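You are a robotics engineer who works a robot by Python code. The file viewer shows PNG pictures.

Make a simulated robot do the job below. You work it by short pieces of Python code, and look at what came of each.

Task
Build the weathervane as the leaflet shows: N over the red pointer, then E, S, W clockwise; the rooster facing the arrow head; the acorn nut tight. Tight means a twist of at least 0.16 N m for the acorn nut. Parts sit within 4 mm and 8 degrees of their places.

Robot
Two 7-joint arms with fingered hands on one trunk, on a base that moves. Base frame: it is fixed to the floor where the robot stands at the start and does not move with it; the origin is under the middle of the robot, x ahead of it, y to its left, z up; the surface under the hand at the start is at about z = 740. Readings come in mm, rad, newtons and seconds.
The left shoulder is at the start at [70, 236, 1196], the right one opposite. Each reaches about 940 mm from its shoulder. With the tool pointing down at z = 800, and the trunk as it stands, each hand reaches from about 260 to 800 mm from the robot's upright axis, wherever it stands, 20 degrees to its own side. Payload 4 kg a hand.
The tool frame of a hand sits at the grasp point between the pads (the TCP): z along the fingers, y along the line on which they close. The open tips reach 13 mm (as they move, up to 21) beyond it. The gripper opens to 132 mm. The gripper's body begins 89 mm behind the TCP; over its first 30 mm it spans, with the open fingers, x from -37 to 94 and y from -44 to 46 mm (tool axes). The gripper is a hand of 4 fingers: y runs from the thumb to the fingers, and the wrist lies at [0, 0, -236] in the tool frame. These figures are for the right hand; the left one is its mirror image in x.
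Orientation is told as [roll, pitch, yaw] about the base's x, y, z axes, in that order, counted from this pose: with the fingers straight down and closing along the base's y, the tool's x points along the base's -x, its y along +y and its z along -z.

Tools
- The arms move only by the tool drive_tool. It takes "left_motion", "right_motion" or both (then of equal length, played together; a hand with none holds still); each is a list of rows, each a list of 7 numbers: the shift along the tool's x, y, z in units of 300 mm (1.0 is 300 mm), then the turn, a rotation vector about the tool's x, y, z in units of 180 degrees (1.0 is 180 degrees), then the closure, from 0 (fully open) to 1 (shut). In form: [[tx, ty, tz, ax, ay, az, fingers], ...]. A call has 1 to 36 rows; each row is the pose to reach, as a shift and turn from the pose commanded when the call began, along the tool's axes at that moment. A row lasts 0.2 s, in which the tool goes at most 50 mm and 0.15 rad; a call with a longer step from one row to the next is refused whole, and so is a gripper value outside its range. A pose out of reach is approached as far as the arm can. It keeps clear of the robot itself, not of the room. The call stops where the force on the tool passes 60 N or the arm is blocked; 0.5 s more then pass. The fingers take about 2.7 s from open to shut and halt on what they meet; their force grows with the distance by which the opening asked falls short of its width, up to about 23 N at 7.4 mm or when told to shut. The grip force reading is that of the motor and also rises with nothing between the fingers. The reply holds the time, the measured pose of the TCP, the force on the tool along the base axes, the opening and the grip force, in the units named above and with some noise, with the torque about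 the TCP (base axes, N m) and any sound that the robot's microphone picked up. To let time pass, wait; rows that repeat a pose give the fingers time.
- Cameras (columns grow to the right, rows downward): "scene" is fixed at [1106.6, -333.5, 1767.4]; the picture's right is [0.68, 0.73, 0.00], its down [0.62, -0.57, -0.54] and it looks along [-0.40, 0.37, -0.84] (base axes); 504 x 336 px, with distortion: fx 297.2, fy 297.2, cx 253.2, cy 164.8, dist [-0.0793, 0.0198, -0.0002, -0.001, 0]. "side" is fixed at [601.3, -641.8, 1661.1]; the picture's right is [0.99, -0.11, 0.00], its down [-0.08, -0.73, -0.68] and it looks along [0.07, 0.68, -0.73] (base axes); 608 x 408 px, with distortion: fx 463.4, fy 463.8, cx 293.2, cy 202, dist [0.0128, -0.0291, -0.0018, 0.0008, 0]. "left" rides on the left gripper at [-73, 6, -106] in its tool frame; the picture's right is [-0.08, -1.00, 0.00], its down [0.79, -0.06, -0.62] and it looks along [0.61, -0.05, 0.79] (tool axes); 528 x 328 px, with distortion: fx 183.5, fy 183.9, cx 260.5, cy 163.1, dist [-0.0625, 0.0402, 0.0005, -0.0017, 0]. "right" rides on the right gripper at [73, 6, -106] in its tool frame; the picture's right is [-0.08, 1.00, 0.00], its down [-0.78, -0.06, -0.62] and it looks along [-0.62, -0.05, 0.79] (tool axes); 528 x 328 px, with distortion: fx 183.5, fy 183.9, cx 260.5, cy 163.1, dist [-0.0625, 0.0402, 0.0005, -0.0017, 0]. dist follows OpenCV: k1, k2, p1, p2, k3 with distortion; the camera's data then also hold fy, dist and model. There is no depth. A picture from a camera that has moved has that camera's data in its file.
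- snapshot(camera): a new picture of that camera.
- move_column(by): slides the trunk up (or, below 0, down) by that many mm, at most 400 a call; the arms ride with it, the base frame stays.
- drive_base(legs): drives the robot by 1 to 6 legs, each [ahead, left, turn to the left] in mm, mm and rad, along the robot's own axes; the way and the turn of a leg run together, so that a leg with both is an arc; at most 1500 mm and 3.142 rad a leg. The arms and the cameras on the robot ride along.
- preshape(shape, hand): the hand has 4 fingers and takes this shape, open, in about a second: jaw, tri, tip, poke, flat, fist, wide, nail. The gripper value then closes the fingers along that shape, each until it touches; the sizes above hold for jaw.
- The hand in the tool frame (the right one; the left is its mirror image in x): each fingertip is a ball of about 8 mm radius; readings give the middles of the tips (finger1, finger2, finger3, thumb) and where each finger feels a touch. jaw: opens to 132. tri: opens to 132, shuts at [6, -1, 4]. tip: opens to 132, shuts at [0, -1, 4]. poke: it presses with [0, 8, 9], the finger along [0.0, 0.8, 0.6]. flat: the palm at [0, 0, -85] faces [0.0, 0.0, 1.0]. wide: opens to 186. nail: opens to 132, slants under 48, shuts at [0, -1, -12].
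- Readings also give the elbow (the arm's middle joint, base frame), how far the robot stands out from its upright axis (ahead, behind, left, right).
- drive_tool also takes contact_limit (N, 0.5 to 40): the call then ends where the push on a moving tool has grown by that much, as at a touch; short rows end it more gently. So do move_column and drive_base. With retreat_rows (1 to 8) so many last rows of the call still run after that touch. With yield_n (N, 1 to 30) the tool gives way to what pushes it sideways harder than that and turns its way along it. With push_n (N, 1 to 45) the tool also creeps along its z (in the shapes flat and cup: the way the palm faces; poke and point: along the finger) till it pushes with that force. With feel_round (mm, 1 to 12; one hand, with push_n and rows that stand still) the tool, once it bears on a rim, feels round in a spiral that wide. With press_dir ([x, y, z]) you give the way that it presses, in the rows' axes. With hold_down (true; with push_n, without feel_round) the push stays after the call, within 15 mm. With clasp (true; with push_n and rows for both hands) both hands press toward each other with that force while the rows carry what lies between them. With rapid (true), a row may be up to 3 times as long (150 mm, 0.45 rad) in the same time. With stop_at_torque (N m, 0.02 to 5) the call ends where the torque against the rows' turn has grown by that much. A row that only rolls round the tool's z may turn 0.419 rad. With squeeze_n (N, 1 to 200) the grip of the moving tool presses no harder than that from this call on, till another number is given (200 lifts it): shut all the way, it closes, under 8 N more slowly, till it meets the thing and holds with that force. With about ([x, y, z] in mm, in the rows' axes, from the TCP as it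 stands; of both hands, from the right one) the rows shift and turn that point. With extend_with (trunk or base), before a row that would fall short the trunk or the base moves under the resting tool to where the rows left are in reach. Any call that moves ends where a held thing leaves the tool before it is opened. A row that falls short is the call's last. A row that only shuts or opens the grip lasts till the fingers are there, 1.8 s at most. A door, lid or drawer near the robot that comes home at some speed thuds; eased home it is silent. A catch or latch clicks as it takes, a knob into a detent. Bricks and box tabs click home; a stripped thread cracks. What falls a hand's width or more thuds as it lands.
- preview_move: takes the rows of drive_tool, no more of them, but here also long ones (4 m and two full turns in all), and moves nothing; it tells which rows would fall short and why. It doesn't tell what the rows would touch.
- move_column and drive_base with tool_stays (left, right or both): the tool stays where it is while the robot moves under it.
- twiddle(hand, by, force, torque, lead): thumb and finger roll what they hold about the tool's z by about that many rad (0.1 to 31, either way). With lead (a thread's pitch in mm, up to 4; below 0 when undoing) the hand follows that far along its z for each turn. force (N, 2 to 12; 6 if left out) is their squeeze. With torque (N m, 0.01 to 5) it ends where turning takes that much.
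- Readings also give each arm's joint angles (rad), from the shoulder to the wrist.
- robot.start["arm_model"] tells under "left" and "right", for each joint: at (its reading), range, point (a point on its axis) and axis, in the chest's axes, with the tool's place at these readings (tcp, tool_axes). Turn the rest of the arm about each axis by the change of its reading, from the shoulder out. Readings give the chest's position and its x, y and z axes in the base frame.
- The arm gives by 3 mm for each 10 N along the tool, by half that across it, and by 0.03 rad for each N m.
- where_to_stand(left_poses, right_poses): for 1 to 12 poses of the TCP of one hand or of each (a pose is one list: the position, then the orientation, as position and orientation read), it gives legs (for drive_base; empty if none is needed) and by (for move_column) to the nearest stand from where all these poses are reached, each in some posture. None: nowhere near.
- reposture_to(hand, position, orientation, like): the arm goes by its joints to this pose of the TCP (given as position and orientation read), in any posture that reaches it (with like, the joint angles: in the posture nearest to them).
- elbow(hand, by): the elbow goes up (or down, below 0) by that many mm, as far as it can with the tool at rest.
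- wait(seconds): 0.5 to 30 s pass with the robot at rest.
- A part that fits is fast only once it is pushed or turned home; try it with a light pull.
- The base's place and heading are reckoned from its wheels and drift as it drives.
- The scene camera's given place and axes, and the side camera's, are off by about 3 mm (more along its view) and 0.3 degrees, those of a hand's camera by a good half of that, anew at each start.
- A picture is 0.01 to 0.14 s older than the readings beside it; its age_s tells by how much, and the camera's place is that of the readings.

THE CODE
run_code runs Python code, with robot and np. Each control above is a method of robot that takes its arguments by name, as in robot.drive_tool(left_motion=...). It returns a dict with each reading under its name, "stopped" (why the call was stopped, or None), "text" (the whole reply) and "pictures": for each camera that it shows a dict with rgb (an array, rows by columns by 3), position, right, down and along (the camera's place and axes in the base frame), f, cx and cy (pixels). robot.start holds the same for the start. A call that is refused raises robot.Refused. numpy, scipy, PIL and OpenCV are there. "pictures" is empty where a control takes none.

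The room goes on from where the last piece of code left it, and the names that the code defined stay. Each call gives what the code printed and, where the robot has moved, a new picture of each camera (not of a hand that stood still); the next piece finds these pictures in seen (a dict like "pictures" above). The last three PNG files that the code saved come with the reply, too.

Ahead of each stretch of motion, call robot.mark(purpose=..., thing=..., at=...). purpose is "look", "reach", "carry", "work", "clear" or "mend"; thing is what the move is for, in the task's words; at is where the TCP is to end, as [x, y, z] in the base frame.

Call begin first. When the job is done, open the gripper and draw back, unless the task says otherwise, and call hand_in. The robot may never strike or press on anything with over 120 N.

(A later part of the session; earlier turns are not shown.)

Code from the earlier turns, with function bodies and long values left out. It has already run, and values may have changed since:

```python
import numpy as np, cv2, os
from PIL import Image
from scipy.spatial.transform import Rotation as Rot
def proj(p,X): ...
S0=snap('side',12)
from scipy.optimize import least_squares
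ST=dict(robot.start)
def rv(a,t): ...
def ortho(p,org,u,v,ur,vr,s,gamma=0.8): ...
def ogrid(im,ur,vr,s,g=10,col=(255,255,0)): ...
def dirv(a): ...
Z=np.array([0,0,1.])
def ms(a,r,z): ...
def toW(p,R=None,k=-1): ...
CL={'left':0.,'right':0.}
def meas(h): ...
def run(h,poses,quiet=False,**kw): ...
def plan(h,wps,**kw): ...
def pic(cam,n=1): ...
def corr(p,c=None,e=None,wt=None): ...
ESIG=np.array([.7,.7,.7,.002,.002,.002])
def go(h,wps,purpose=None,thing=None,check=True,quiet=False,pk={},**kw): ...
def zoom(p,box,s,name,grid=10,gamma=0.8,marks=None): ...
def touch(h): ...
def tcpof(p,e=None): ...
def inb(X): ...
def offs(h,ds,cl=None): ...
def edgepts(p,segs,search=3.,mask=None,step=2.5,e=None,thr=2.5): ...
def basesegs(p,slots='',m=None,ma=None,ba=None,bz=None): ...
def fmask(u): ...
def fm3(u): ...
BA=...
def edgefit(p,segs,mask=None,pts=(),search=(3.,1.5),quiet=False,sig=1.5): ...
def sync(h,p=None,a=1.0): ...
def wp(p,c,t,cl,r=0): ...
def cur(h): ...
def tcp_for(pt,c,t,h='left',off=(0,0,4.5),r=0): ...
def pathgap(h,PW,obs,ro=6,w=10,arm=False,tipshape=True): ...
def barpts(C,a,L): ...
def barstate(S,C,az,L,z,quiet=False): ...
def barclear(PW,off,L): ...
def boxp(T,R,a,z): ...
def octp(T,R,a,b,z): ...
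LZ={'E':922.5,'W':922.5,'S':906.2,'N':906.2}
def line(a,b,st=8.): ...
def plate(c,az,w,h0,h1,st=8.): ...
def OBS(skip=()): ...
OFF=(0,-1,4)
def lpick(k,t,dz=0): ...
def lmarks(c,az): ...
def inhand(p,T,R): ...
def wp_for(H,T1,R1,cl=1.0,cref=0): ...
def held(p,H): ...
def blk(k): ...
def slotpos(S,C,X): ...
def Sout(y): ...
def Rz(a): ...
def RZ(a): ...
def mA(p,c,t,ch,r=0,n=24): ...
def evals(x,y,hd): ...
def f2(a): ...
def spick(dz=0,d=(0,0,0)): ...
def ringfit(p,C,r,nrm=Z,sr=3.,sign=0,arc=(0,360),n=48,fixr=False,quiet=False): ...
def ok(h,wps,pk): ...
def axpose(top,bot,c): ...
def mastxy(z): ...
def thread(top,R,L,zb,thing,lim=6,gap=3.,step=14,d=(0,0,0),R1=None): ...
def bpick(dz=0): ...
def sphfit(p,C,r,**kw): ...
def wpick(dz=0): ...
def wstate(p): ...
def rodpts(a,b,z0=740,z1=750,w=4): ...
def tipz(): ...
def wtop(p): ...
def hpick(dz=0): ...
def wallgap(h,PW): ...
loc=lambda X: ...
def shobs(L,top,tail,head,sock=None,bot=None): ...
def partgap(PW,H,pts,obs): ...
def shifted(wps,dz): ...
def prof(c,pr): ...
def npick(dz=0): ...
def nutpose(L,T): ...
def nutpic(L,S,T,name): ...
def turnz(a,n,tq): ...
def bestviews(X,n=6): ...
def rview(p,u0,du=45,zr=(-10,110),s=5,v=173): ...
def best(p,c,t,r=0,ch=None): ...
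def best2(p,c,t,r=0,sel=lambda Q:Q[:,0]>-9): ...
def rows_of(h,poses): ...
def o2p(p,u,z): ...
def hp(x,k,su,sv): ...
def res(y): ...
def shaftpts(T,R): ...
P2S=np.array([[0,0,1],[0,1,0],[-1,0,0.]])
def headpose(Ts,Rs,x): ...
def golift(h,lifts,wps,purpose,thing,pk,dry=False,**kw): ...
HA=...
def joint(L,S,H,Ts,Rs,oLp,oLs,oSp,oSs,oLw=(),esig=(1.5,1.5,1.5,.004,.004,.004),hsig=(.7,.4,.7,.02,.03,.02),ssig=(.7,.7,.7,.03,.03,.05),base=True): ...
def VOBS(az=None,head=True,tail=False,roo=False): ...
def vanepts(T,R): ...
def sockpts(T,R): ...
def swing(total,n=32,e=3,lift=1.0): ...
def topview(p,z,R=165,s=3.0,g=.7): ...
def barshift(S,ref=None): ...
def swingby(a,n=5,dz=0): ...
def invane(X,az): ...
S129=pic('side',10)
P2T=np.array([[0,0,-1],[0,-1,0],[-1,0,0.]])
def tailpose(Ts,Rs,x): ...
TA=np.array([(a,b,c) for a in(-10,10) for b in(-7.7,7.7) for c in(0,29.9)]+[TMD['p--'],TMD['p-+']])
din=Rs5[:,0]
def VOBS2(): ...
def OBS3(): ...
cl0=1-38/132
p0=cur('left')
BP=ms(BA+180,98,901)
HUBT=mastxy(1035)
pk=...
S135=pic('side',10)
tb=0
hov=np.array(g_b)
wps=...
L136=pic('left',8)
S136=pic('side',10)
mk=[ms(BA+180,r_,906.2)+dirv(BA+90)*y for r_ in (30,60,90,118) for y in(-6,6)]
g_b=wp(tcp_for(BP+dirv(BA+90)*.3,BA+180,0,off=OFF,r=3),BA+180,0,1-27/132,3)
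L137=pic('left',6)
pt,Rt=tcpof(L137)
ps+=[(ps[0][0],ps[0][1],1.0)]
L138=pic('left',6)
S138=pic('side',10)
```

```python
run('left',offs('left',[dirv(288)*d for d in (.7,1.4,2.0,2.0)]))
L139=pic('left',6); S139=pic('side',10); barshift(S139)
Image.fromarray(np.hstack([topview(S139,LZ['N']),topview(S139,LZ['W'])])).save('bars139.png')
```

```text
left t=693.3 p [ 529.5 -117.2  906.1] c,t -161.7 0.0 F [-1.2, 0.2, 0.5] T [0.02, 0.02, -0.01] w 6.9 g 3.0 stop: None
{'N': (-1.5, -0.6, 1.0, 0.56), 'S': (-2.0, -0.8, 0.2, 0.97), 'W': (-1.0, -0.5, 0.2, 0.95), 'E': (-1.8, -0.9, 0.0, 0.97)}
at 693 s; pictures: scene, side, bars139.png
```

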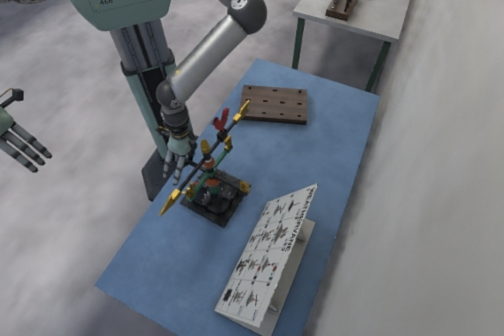

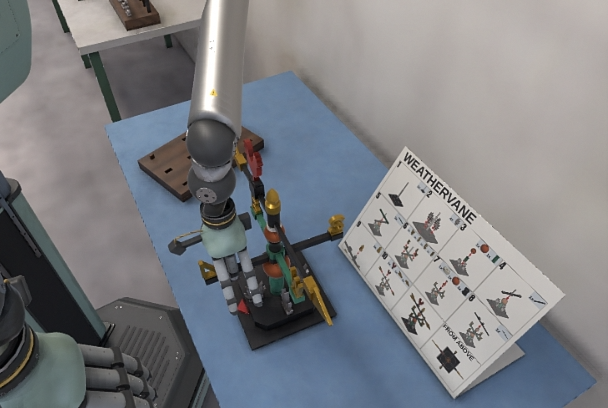

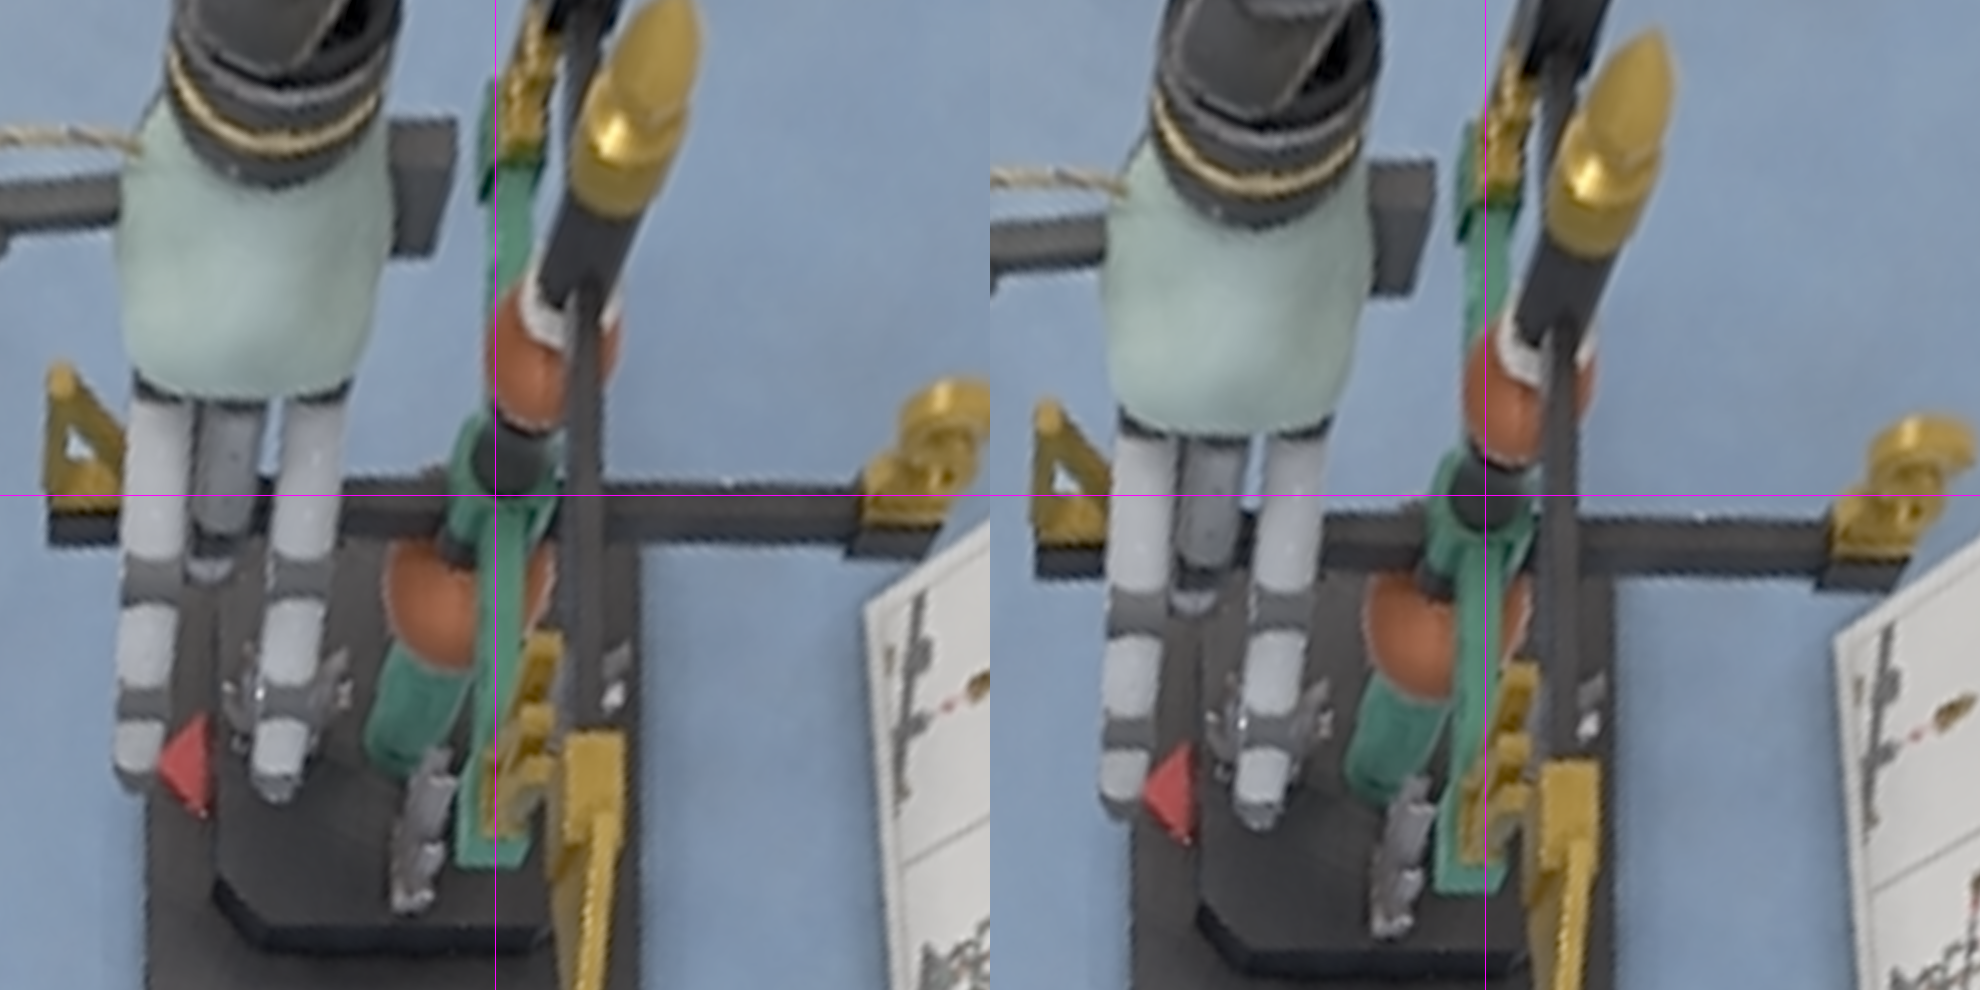

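```python
cl0=1-36/132
ps=offs('left',[dirv(288)*d for d in (.7,1.3,1.3)]); ps+=[(ps[-1][0],ps[-1][1],cl0)]
run('left',ps)
S140=pic('side',10); barshift(S140); L140=pic('left',8)
edgefit(L140,basesegs(L140,''),fmask)
zoom(L140,(170,40,340,280),4,'l140z.png',gamma=.6,marks=proj(corr(L140),mk))
p0=cur('left'); p0[3]+=360
wps=[wp(p0[:3]+Z*120,p0[3],0,cl0,p0[6]),wp(p0[:3]+Z*262+dirv(108)*20,p0[3]-3,0,.55,2),wp((600,130,1175),185,0,.2,0),wp((620,310,1120),170,0,0,0)]
pk=dict(ease=2.5,blend=[40,60,80],v=36,w=7)
PW=plan('left',wps,**pk); print(ok('left',wps,pk),pathgap('left',PW,OBS3()),min(wallgap('left',PW)))
```

```text
left t=695.5 p [ 530.7 -119.   904.4] c,t -161.7 0.0 F [1.1, 0.3, 0.1] T [0.04, -0.02, -0.02] w 36.4 g 0.1 stop: None
{'N': (0.5, 0.2, 1.0, 0.58), 'S': (-0.2, -0.1, 0.5, 0.99), 'W': (0.2, 0.1, 0.2, 0.96), 'E': (-0.5, -0.3, 0.2, 0.96)}
  fit n 39 rms 0.19 e [-0.3 -0.9  0. ] [ 1.  -0.3  0. ]
(22, 'every row is in reach') [14, 15, 17, 40, 60, 65, 66, 74, 73, 57, 39, 34, 35, 34, 31, 38, 51, 73, 101, 107, 112, 113] 269
at 696 s; pictures: scene, left, side, l140z.png
```

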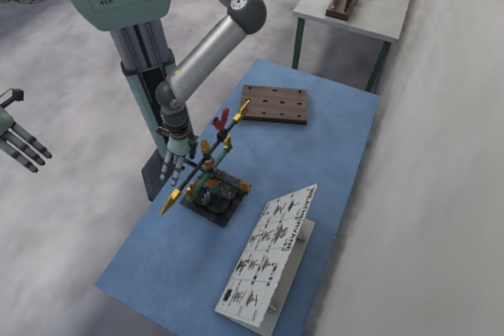

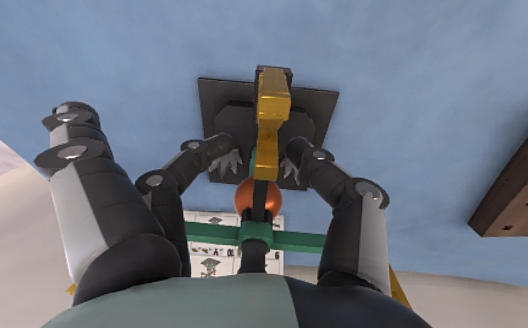

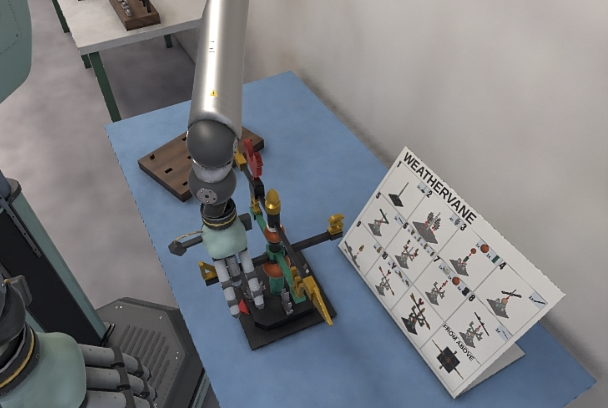

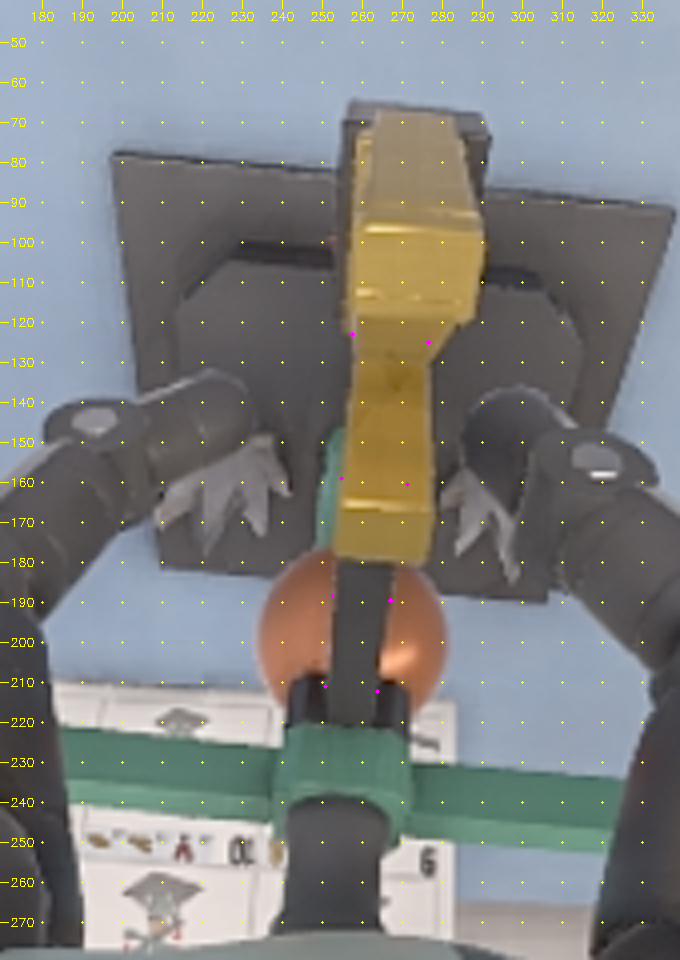

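```python
go('left',[wp(p0[:3]+Z*120,p0[3],0,cl0,p0[6]),wp(p0[:3]+Z*262+dirv(108)*10,p0[3]-1,0,.55,2)],'clear','black bar',pk=dict(ease=2.5,blend=40,v=36,w=7))
L141=pic('left',10); S141=pic('side',10); barshift(S141)
edgefit(L141,basesegs(L141,''),fmask)
zoom(L141,(90,0,450,220),5,'l141z.png',gamma=.7)
im=ortho(L141,mastxy(1035),dirv(288),Z,(-280,260),(-200,110),3.4,gamma=.7); Image.fromarray(ogrid(im,(-280,260),(-200,110),3.4,g=20)).save('l141o.png')
```

```text
left t=698.0 p [ 528.  -108.1 1165.4] c,t -162.6 -0.0 F [0.2, -1.0, 0.1] T [-0.02, 0.0, 0.01] w 58.1 g 0.0 stop: None
{'N': (0.2, 0.1, -0.5, 0.99), 'S': (-0.2, -0.1, 0.5, 0.99), 'W': (0.2, 0.1, 0.2, 0.97), 'E': (-0.2, -0.1, 0.0, 0.97)}
  fit n 61 rms 0.32 e [0.2 0.2 0.5] [-0.3  0.6 -0.1]
at 698 s; pictures: scene, left, side, l141z.png, l141o.png
```

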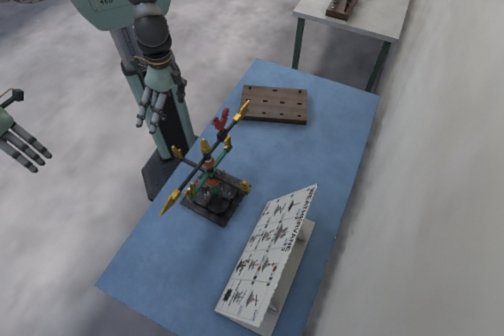

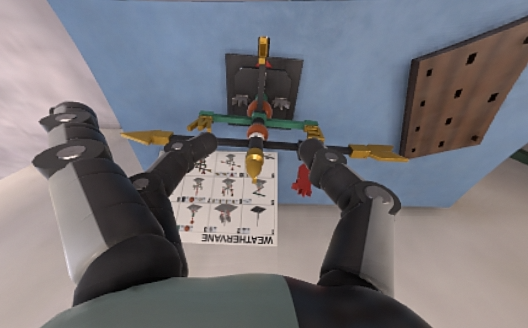

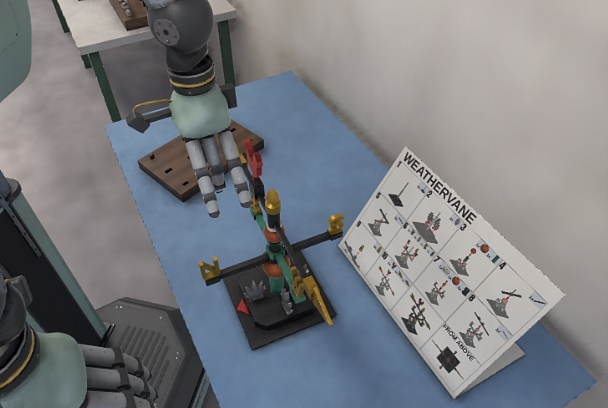

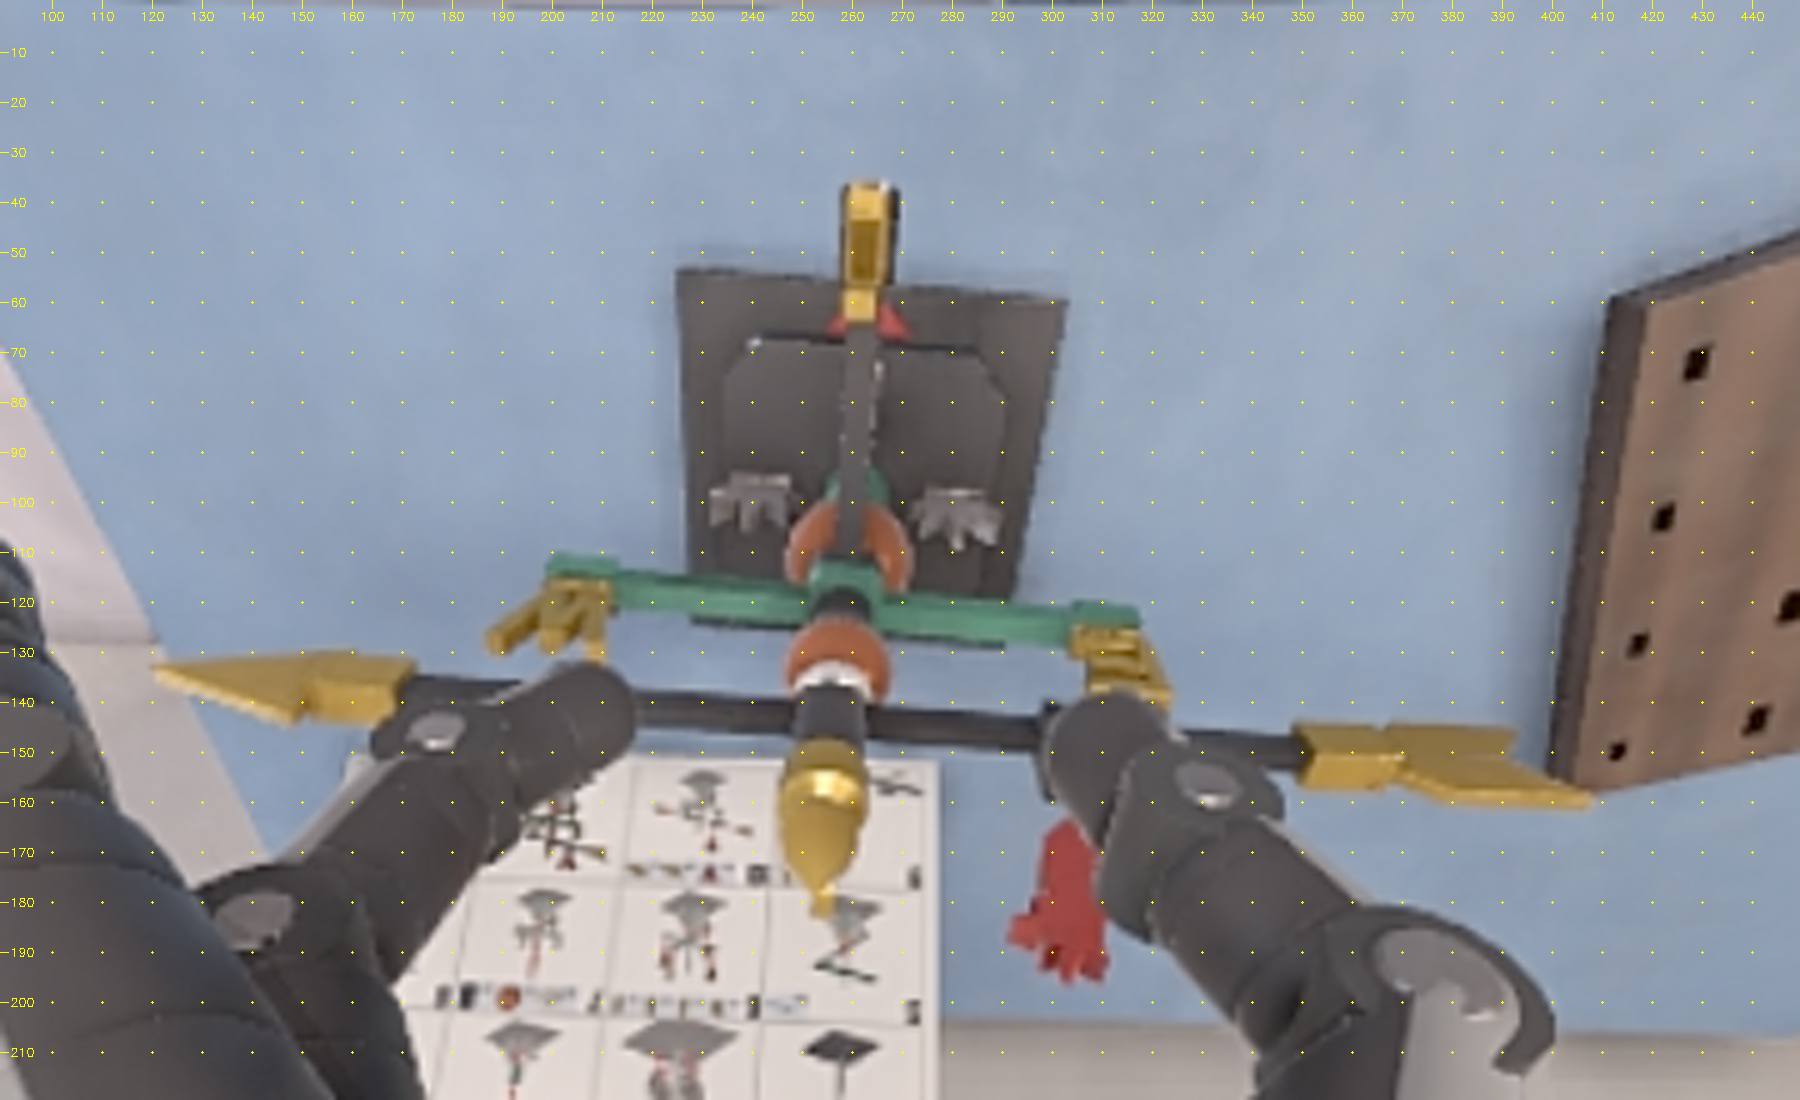

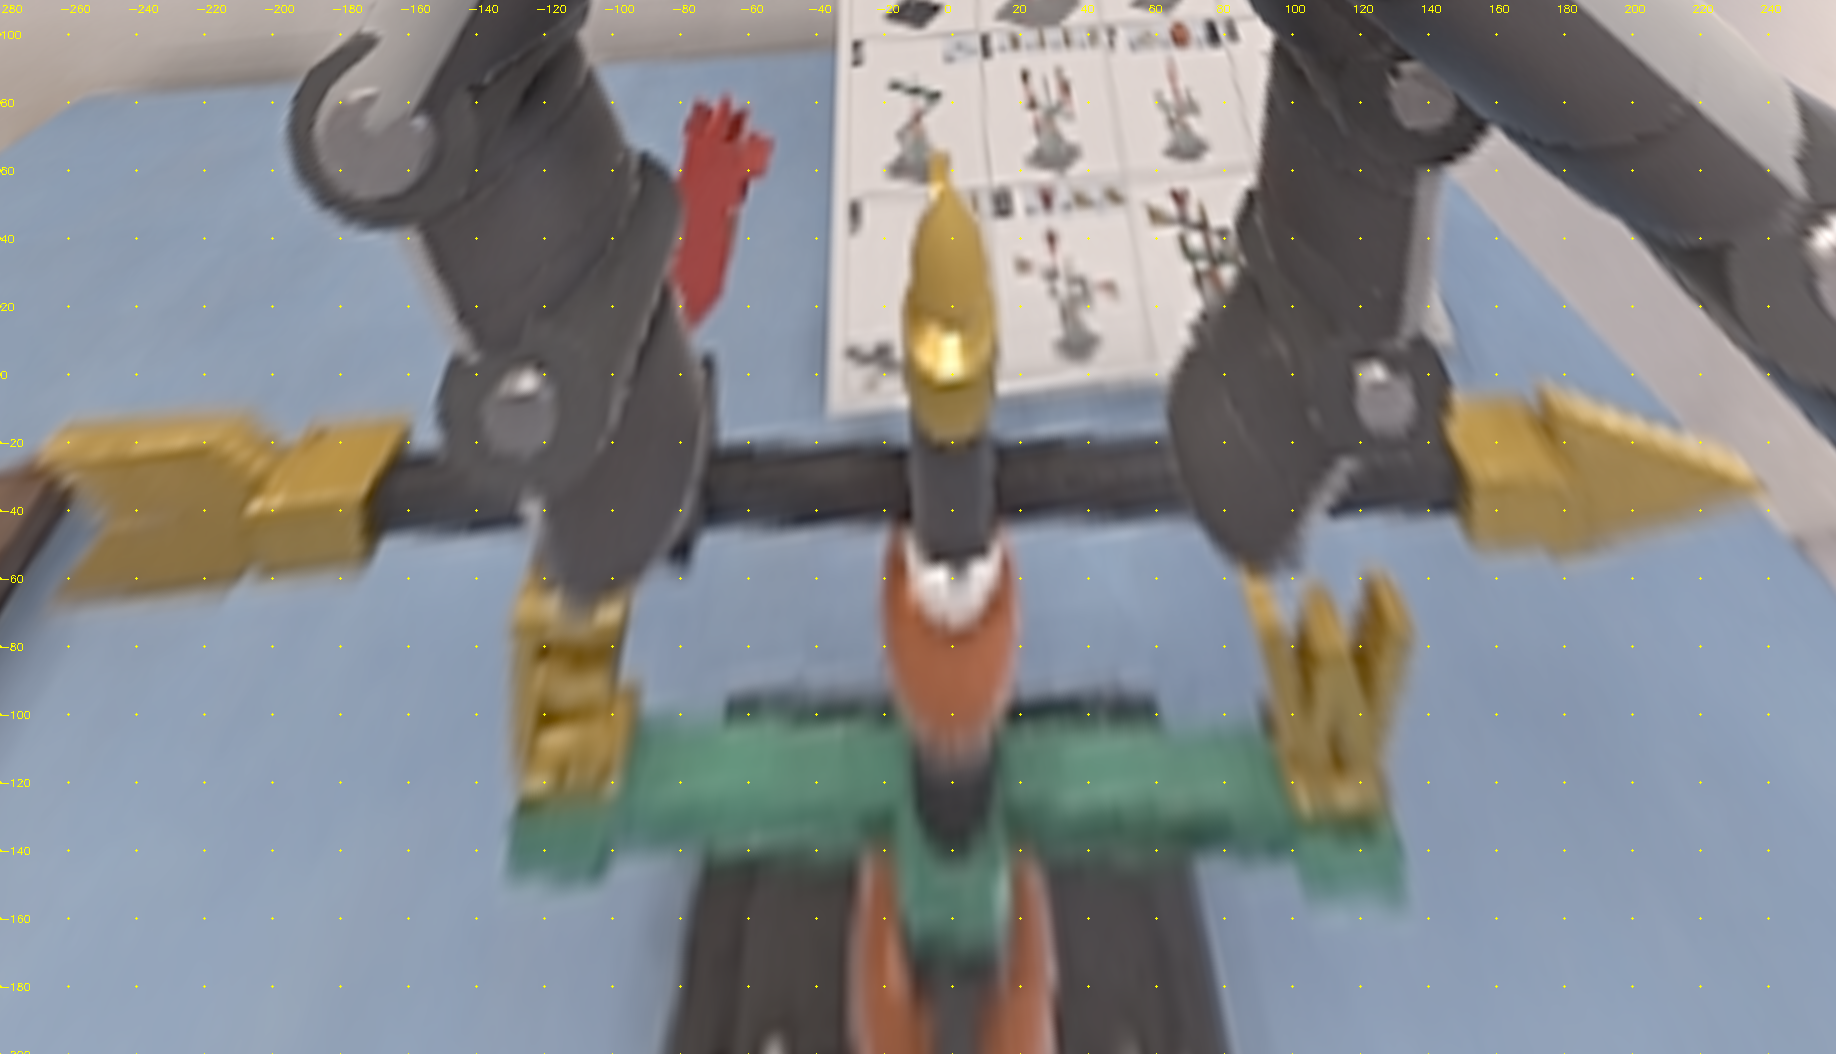

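```python
Rv=RZ(287.6)@rv([0,1,0],np.radians(-1.6)); Tv=HUBT-Z*.6
hd=(HA@P2S.T+[144.1,0,-28.3])@Rv.T+Tv; tl=(TA@P2T.T+[-162.4,0,-28.3])@Rv.T+Tv
mk2=np.r_[hd,tl]
a=zoom(L141,(115,120,185,155),13,None,gamma=.7,marks=proj(corr(L141),mk2)); b=zoom(L141,(342,135,412,170),13,None,gamma=.7,marks=proj(corr(L141),mk2))
c=zoom(S141,(290,268,340,328),9,None,gamma=.7,marks=proj(corr(S141),mk2)); d=zoom(S135,(215,125,265,185),9,None,gamma=.7,marks=proj(corr(S135),mk2))
Image.fromarray(np.vstack([np.hstack([a,c[:455]]),np.hstack([b,d[:455]])])).save('fin141.png')
```

```text
at 698 s; pictures: fin141.png
```

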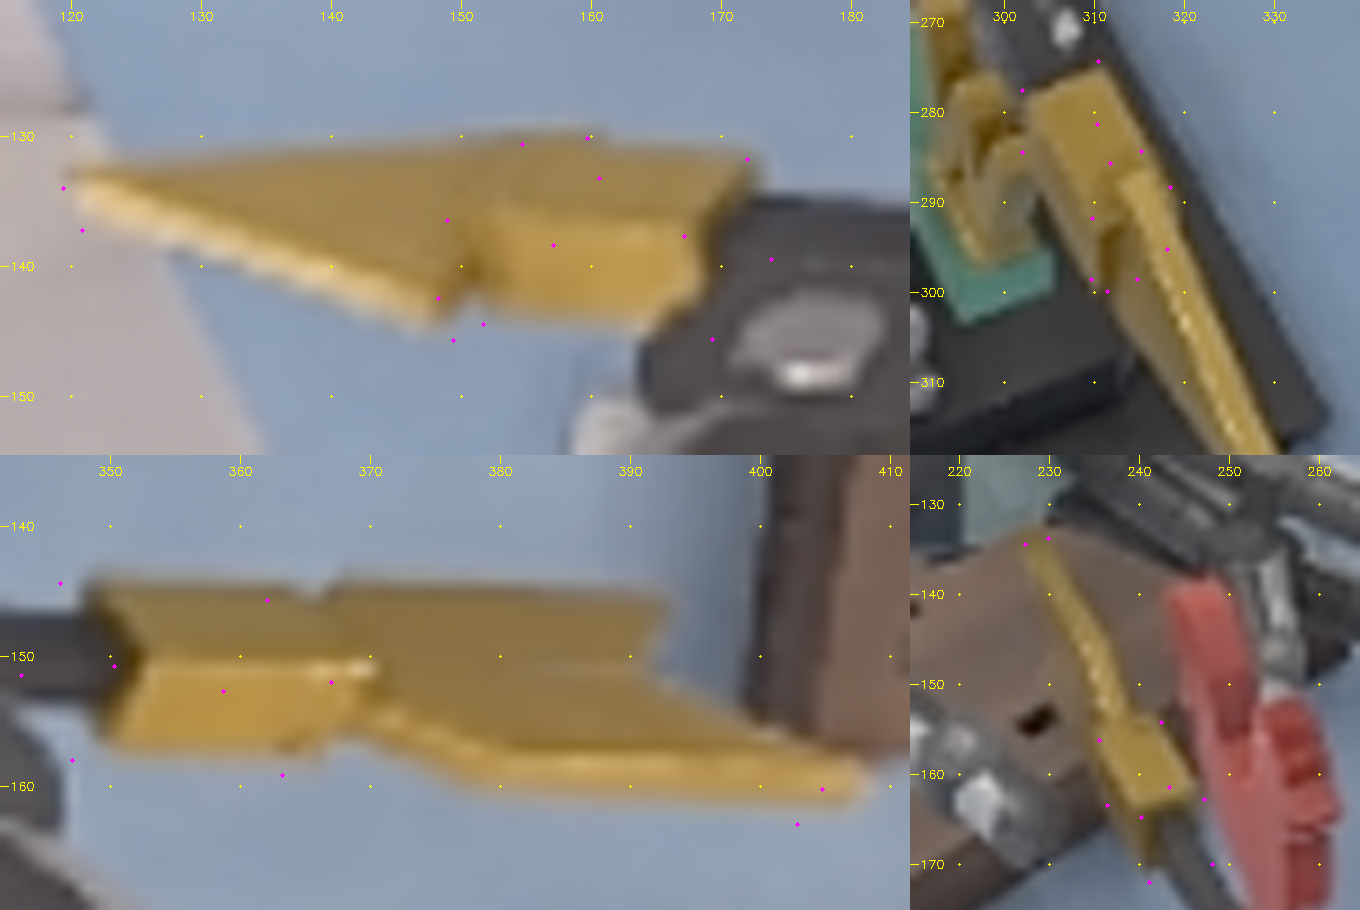

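```python
SC41=pic('scene',10)
def fin(x):
    e=x[:6]; R=Rv@Rot.from_rotvec(x[6:9]).as_matrix(); T=Tv+x[9:12]; q=corr(L141,e=e)
    H=lambda m:T+R@(np.array([x[12],0,-28.3])+rv([0,1,0],x[14])@P2S@np.array(m,float)); Tl=lambda m:T+R@(np.array([x[13],0,-28.3])+rv([0,1,0],x[15])@P2T@np.array(m,float))
    o=[(q,H((10,-7.7,0)),(173.2,131.5),.5),(q,H((-10,-7.7,0)),(167.8,136.7),.5),(q,H((0,0,85.4)),(120.5,134.6),.6),(q,H((-20.7,0,27.2)),(147.6,143.6),.8),
       (q,Tl((10,7.7,0)),(348,144.2),.5),(q,Tl((-10,7.7,0)),(352.6,150.3),.5),(q,Tl((-10,-7.7,0)),(349.2,156.5),.7),(q,Tl((-10,7.7,29.9)),(370.3,151),.7),(q,Tl((-20,0,95.6)),(407,159.6),.8),
       (q,T+R@[0,0,-25],(255.4,143),np.array([.4,3])),
       (corr(S141),H((-10,0,0)),(306.8,276.9),.6),(corr(S135),Tl((-10,0,0)),(242.3,162.5),.6),(corr(S135),Tl((-19.5,0,95.6)),(227.3,133.5),.8)]
    return [(proj(a,b)[0]-c)/d for a,b,c,d in o]
E1=edgepts(L141,basesegs(L141,''),1.5,fmask,e=L141['e']); X_=np.array([a[0] for a in E1]);U_=np.array([a[1] for a in E1]);N_=np.array([a[2] for a in E1])
def res(x): return np.concatenate(fin(x)+[x[:6]/(ESIG*2),x[6:9]/.05,x[9:12]/.8,x[14:]/.05,((proj(corr(L141,e=x[:6]),X_)-U_)*N_).sum(1)/1.5])
s=least_squares(res,np.r_[np.zeros(12),144,-164,0,0],loss='soft_l1',f_scale=2); cov=np.linalg.inv(s.jac.T@s.jac)
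print(np.round(fin(s.x),1).tolist()); print('head mouth %.1f tail mouth %.1f'%tuple(s.x[12:14]),'sd',np.sqrt(np.diag(cov))[12:14].round(1),'droop',np.degrees(s.x[14:]).round(1),'vane rot',np.degrees(s.x[6:9]).round(1),s.x[9:12].round(1))
print('depths',round(168.6-s.x[12],1),round(190.2+s.x[13],1))
```

```text
[[-1.9, -0.5], [-0.6, 0.5], [1.1, 0.7], [2.0, -0.3], [0.5, -0.6], [0.4, -0.4], [0.5, 1.4], [-1.3, 0.2], [-0.6, 0.9], [-0.1, 0.6], [-0.3, -0.2], [0.2, 0.1], [-0.1, 0.1]]
head mouth 145.2 tail mouth -165.0 sd [0.9 1.5] droop [-0.7 -1.5] vane rot [0.8 0.6 0.3] [-0.8 -0.1 -0.3]
depths 23.4 25.2
at 698 s; pictures: none, as the robot has not moved
```

```python
p0=cur('left'); p0[3]+=360
wps=[wp((600,130,1178),186,0,.2,0),wp((620,310,1125),172,0,0,0)]
pk=dict(ease=2.5,blend=[80],v=36,w=7)
PW=plan('left',wps,**pk); print(pathgap('left',PW,OBS3()))
assert min(pathgap('left',PW,OBS3()))>20
go('left',wps,'clear','weathervane',pk=pk)
S142=pic('side',12); SC42=pic('scene',12); L142=pic('left',10); barshift(S142)
a=zoom(S142,(190,120,355,355),4,None,gamma=.7,grid=50); b=zoom(SC42,(150,92,265,226),7,None,gamma=.7,grid=50)
Image.fromarray(np.hstack([a[:930],b[:930]])).save('fin142.png')
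```

```text
[88, 77, 59, 41, 35, 37, 37, 34, 40, 52, 73, 101, 111, 116, 117]
left t=701.4 p [ 620.2  310.3 1123.9] c,t 172.3 -0.2 F [-0.5, -1.1, -0.9] T [0.0, 0.0, 0.01] w 115.2 g 0.1 stop: None
{'N': (0.2, 0.1, -0.5, 0.99), 'S': (-0.2, -0.1, 0.5, 0.99), 'W': (0.2, 0.1, 0.2, 0.97), 'E': (-0.2, -0.1, 0.0, 0.98)}
at 702 s; pictures: scene, left, side, fin142.png
```

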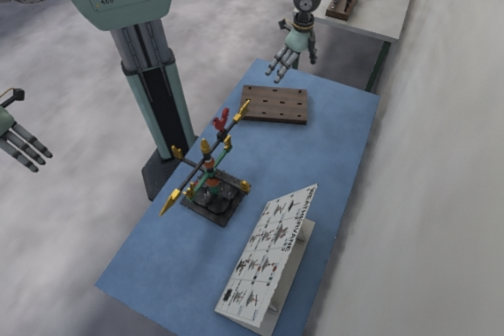

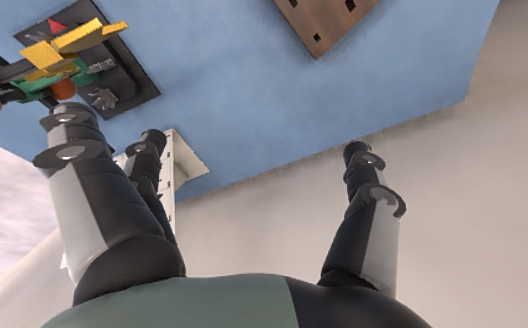

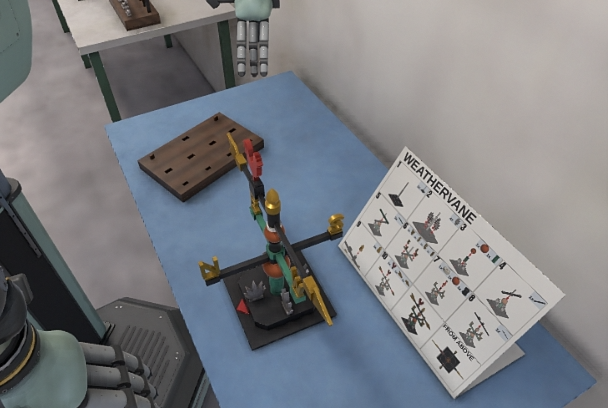

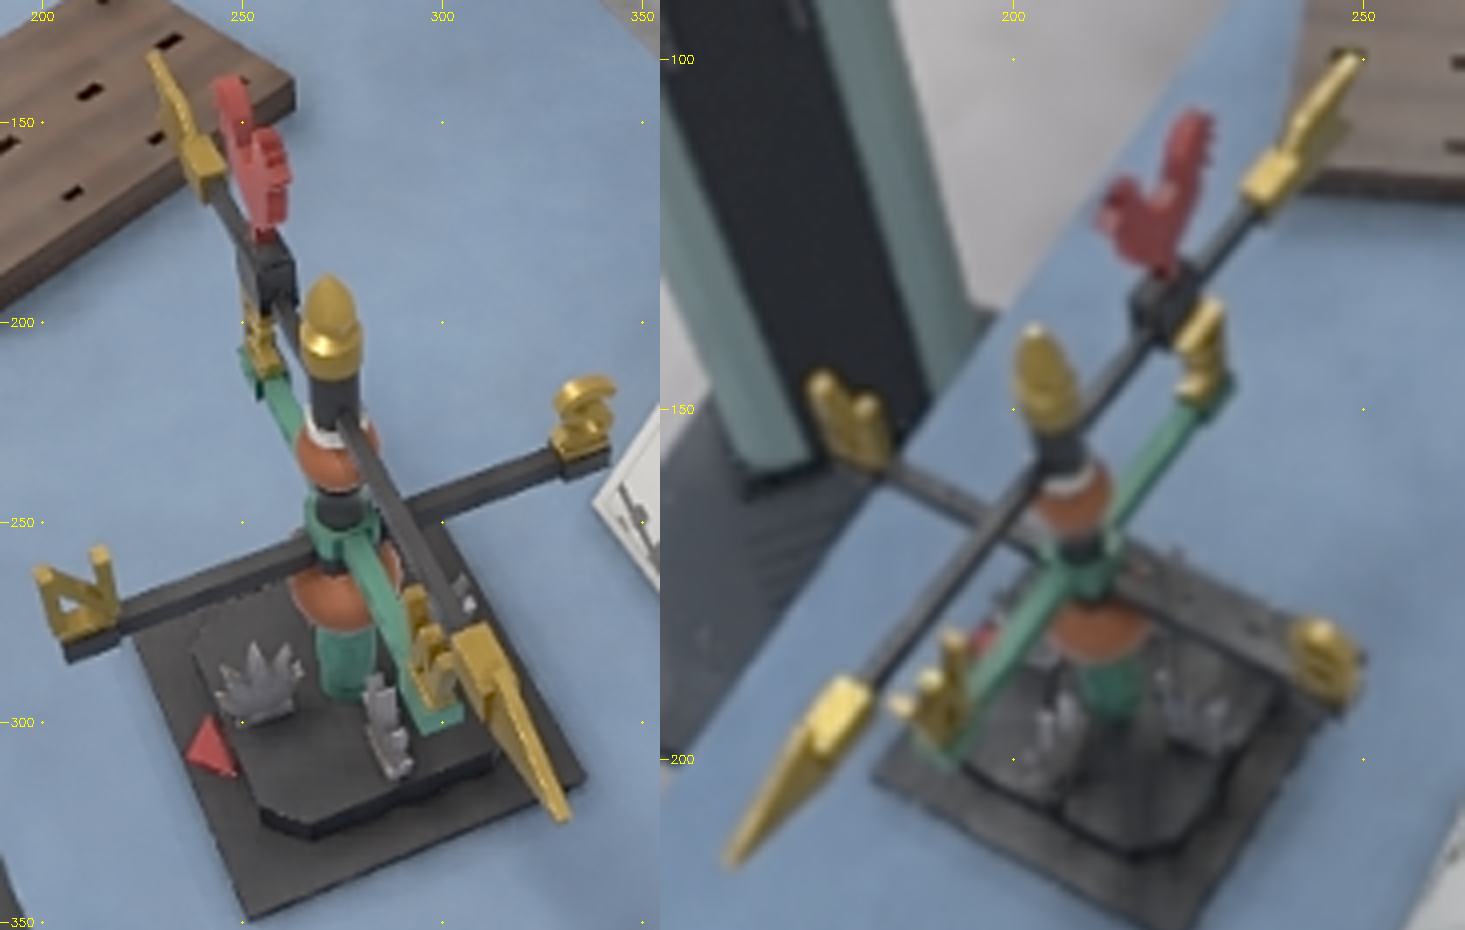

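```python
def shift(A,B,box,m=5,s=6):
    g=lambda p,b:cv2.resize(p['rgb'][b[1]:b[3],b[0]:b[2]],None,fx=s,fy=s,interpolation=cv2.INTER_CUBIC)
    r=cv2.matchTemplate(g(B,(box[0]-m,box[1]-m,box[2]+m,box[3]+m)),g(A,box),cv2.TM_CCOEFF_NORMED); j,i=np.unravel_index(r.argmax(),r.shape); return round(i/s-m,2),round(j/s-m,2),round(float(r.max()),2)
print('head 668->702',shift(S129,S142,(303,274,325,312)),'tail 683->702',shift(S135,S142,(234,152,246,171)),'socket',shift(S135,S142,(249,178,264,197)))
print('leaflet',shift(S0,S142,(380,150,560,390)),'rack corner',shift(S0,S142,(165,180,205,205)),'base corner',shift(S0,S142,(240,330,275,355)))
Image.fromarray(np.hstack([S0['rgb'],S142['rgb']])).save('startend.png')
```

```text
head 668->702 (np.float64(-0.33), np.float64(0.33), 0.97) tail 683->702 (np.float64(-0.33), np.float64(-0.17), 0.96) socket (np.float64(-0.17), np.float64(0.0), 0.95)
leaflet (np.float64(0.0), np.float64(0.0), 1.0) rack corner (np.float64(0.0), np.float64(0.33), 0.88) base corner (np.float64(-0.17), np.float64(-0.17), 0.99)
at 702 s; pictures: startend.png
```

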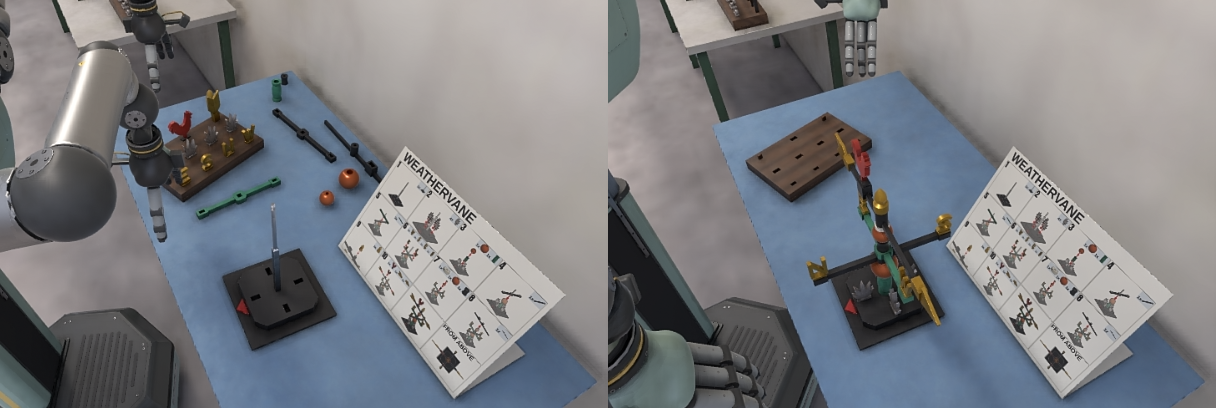

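Request:
hand_in()

```text
Handed in.
```

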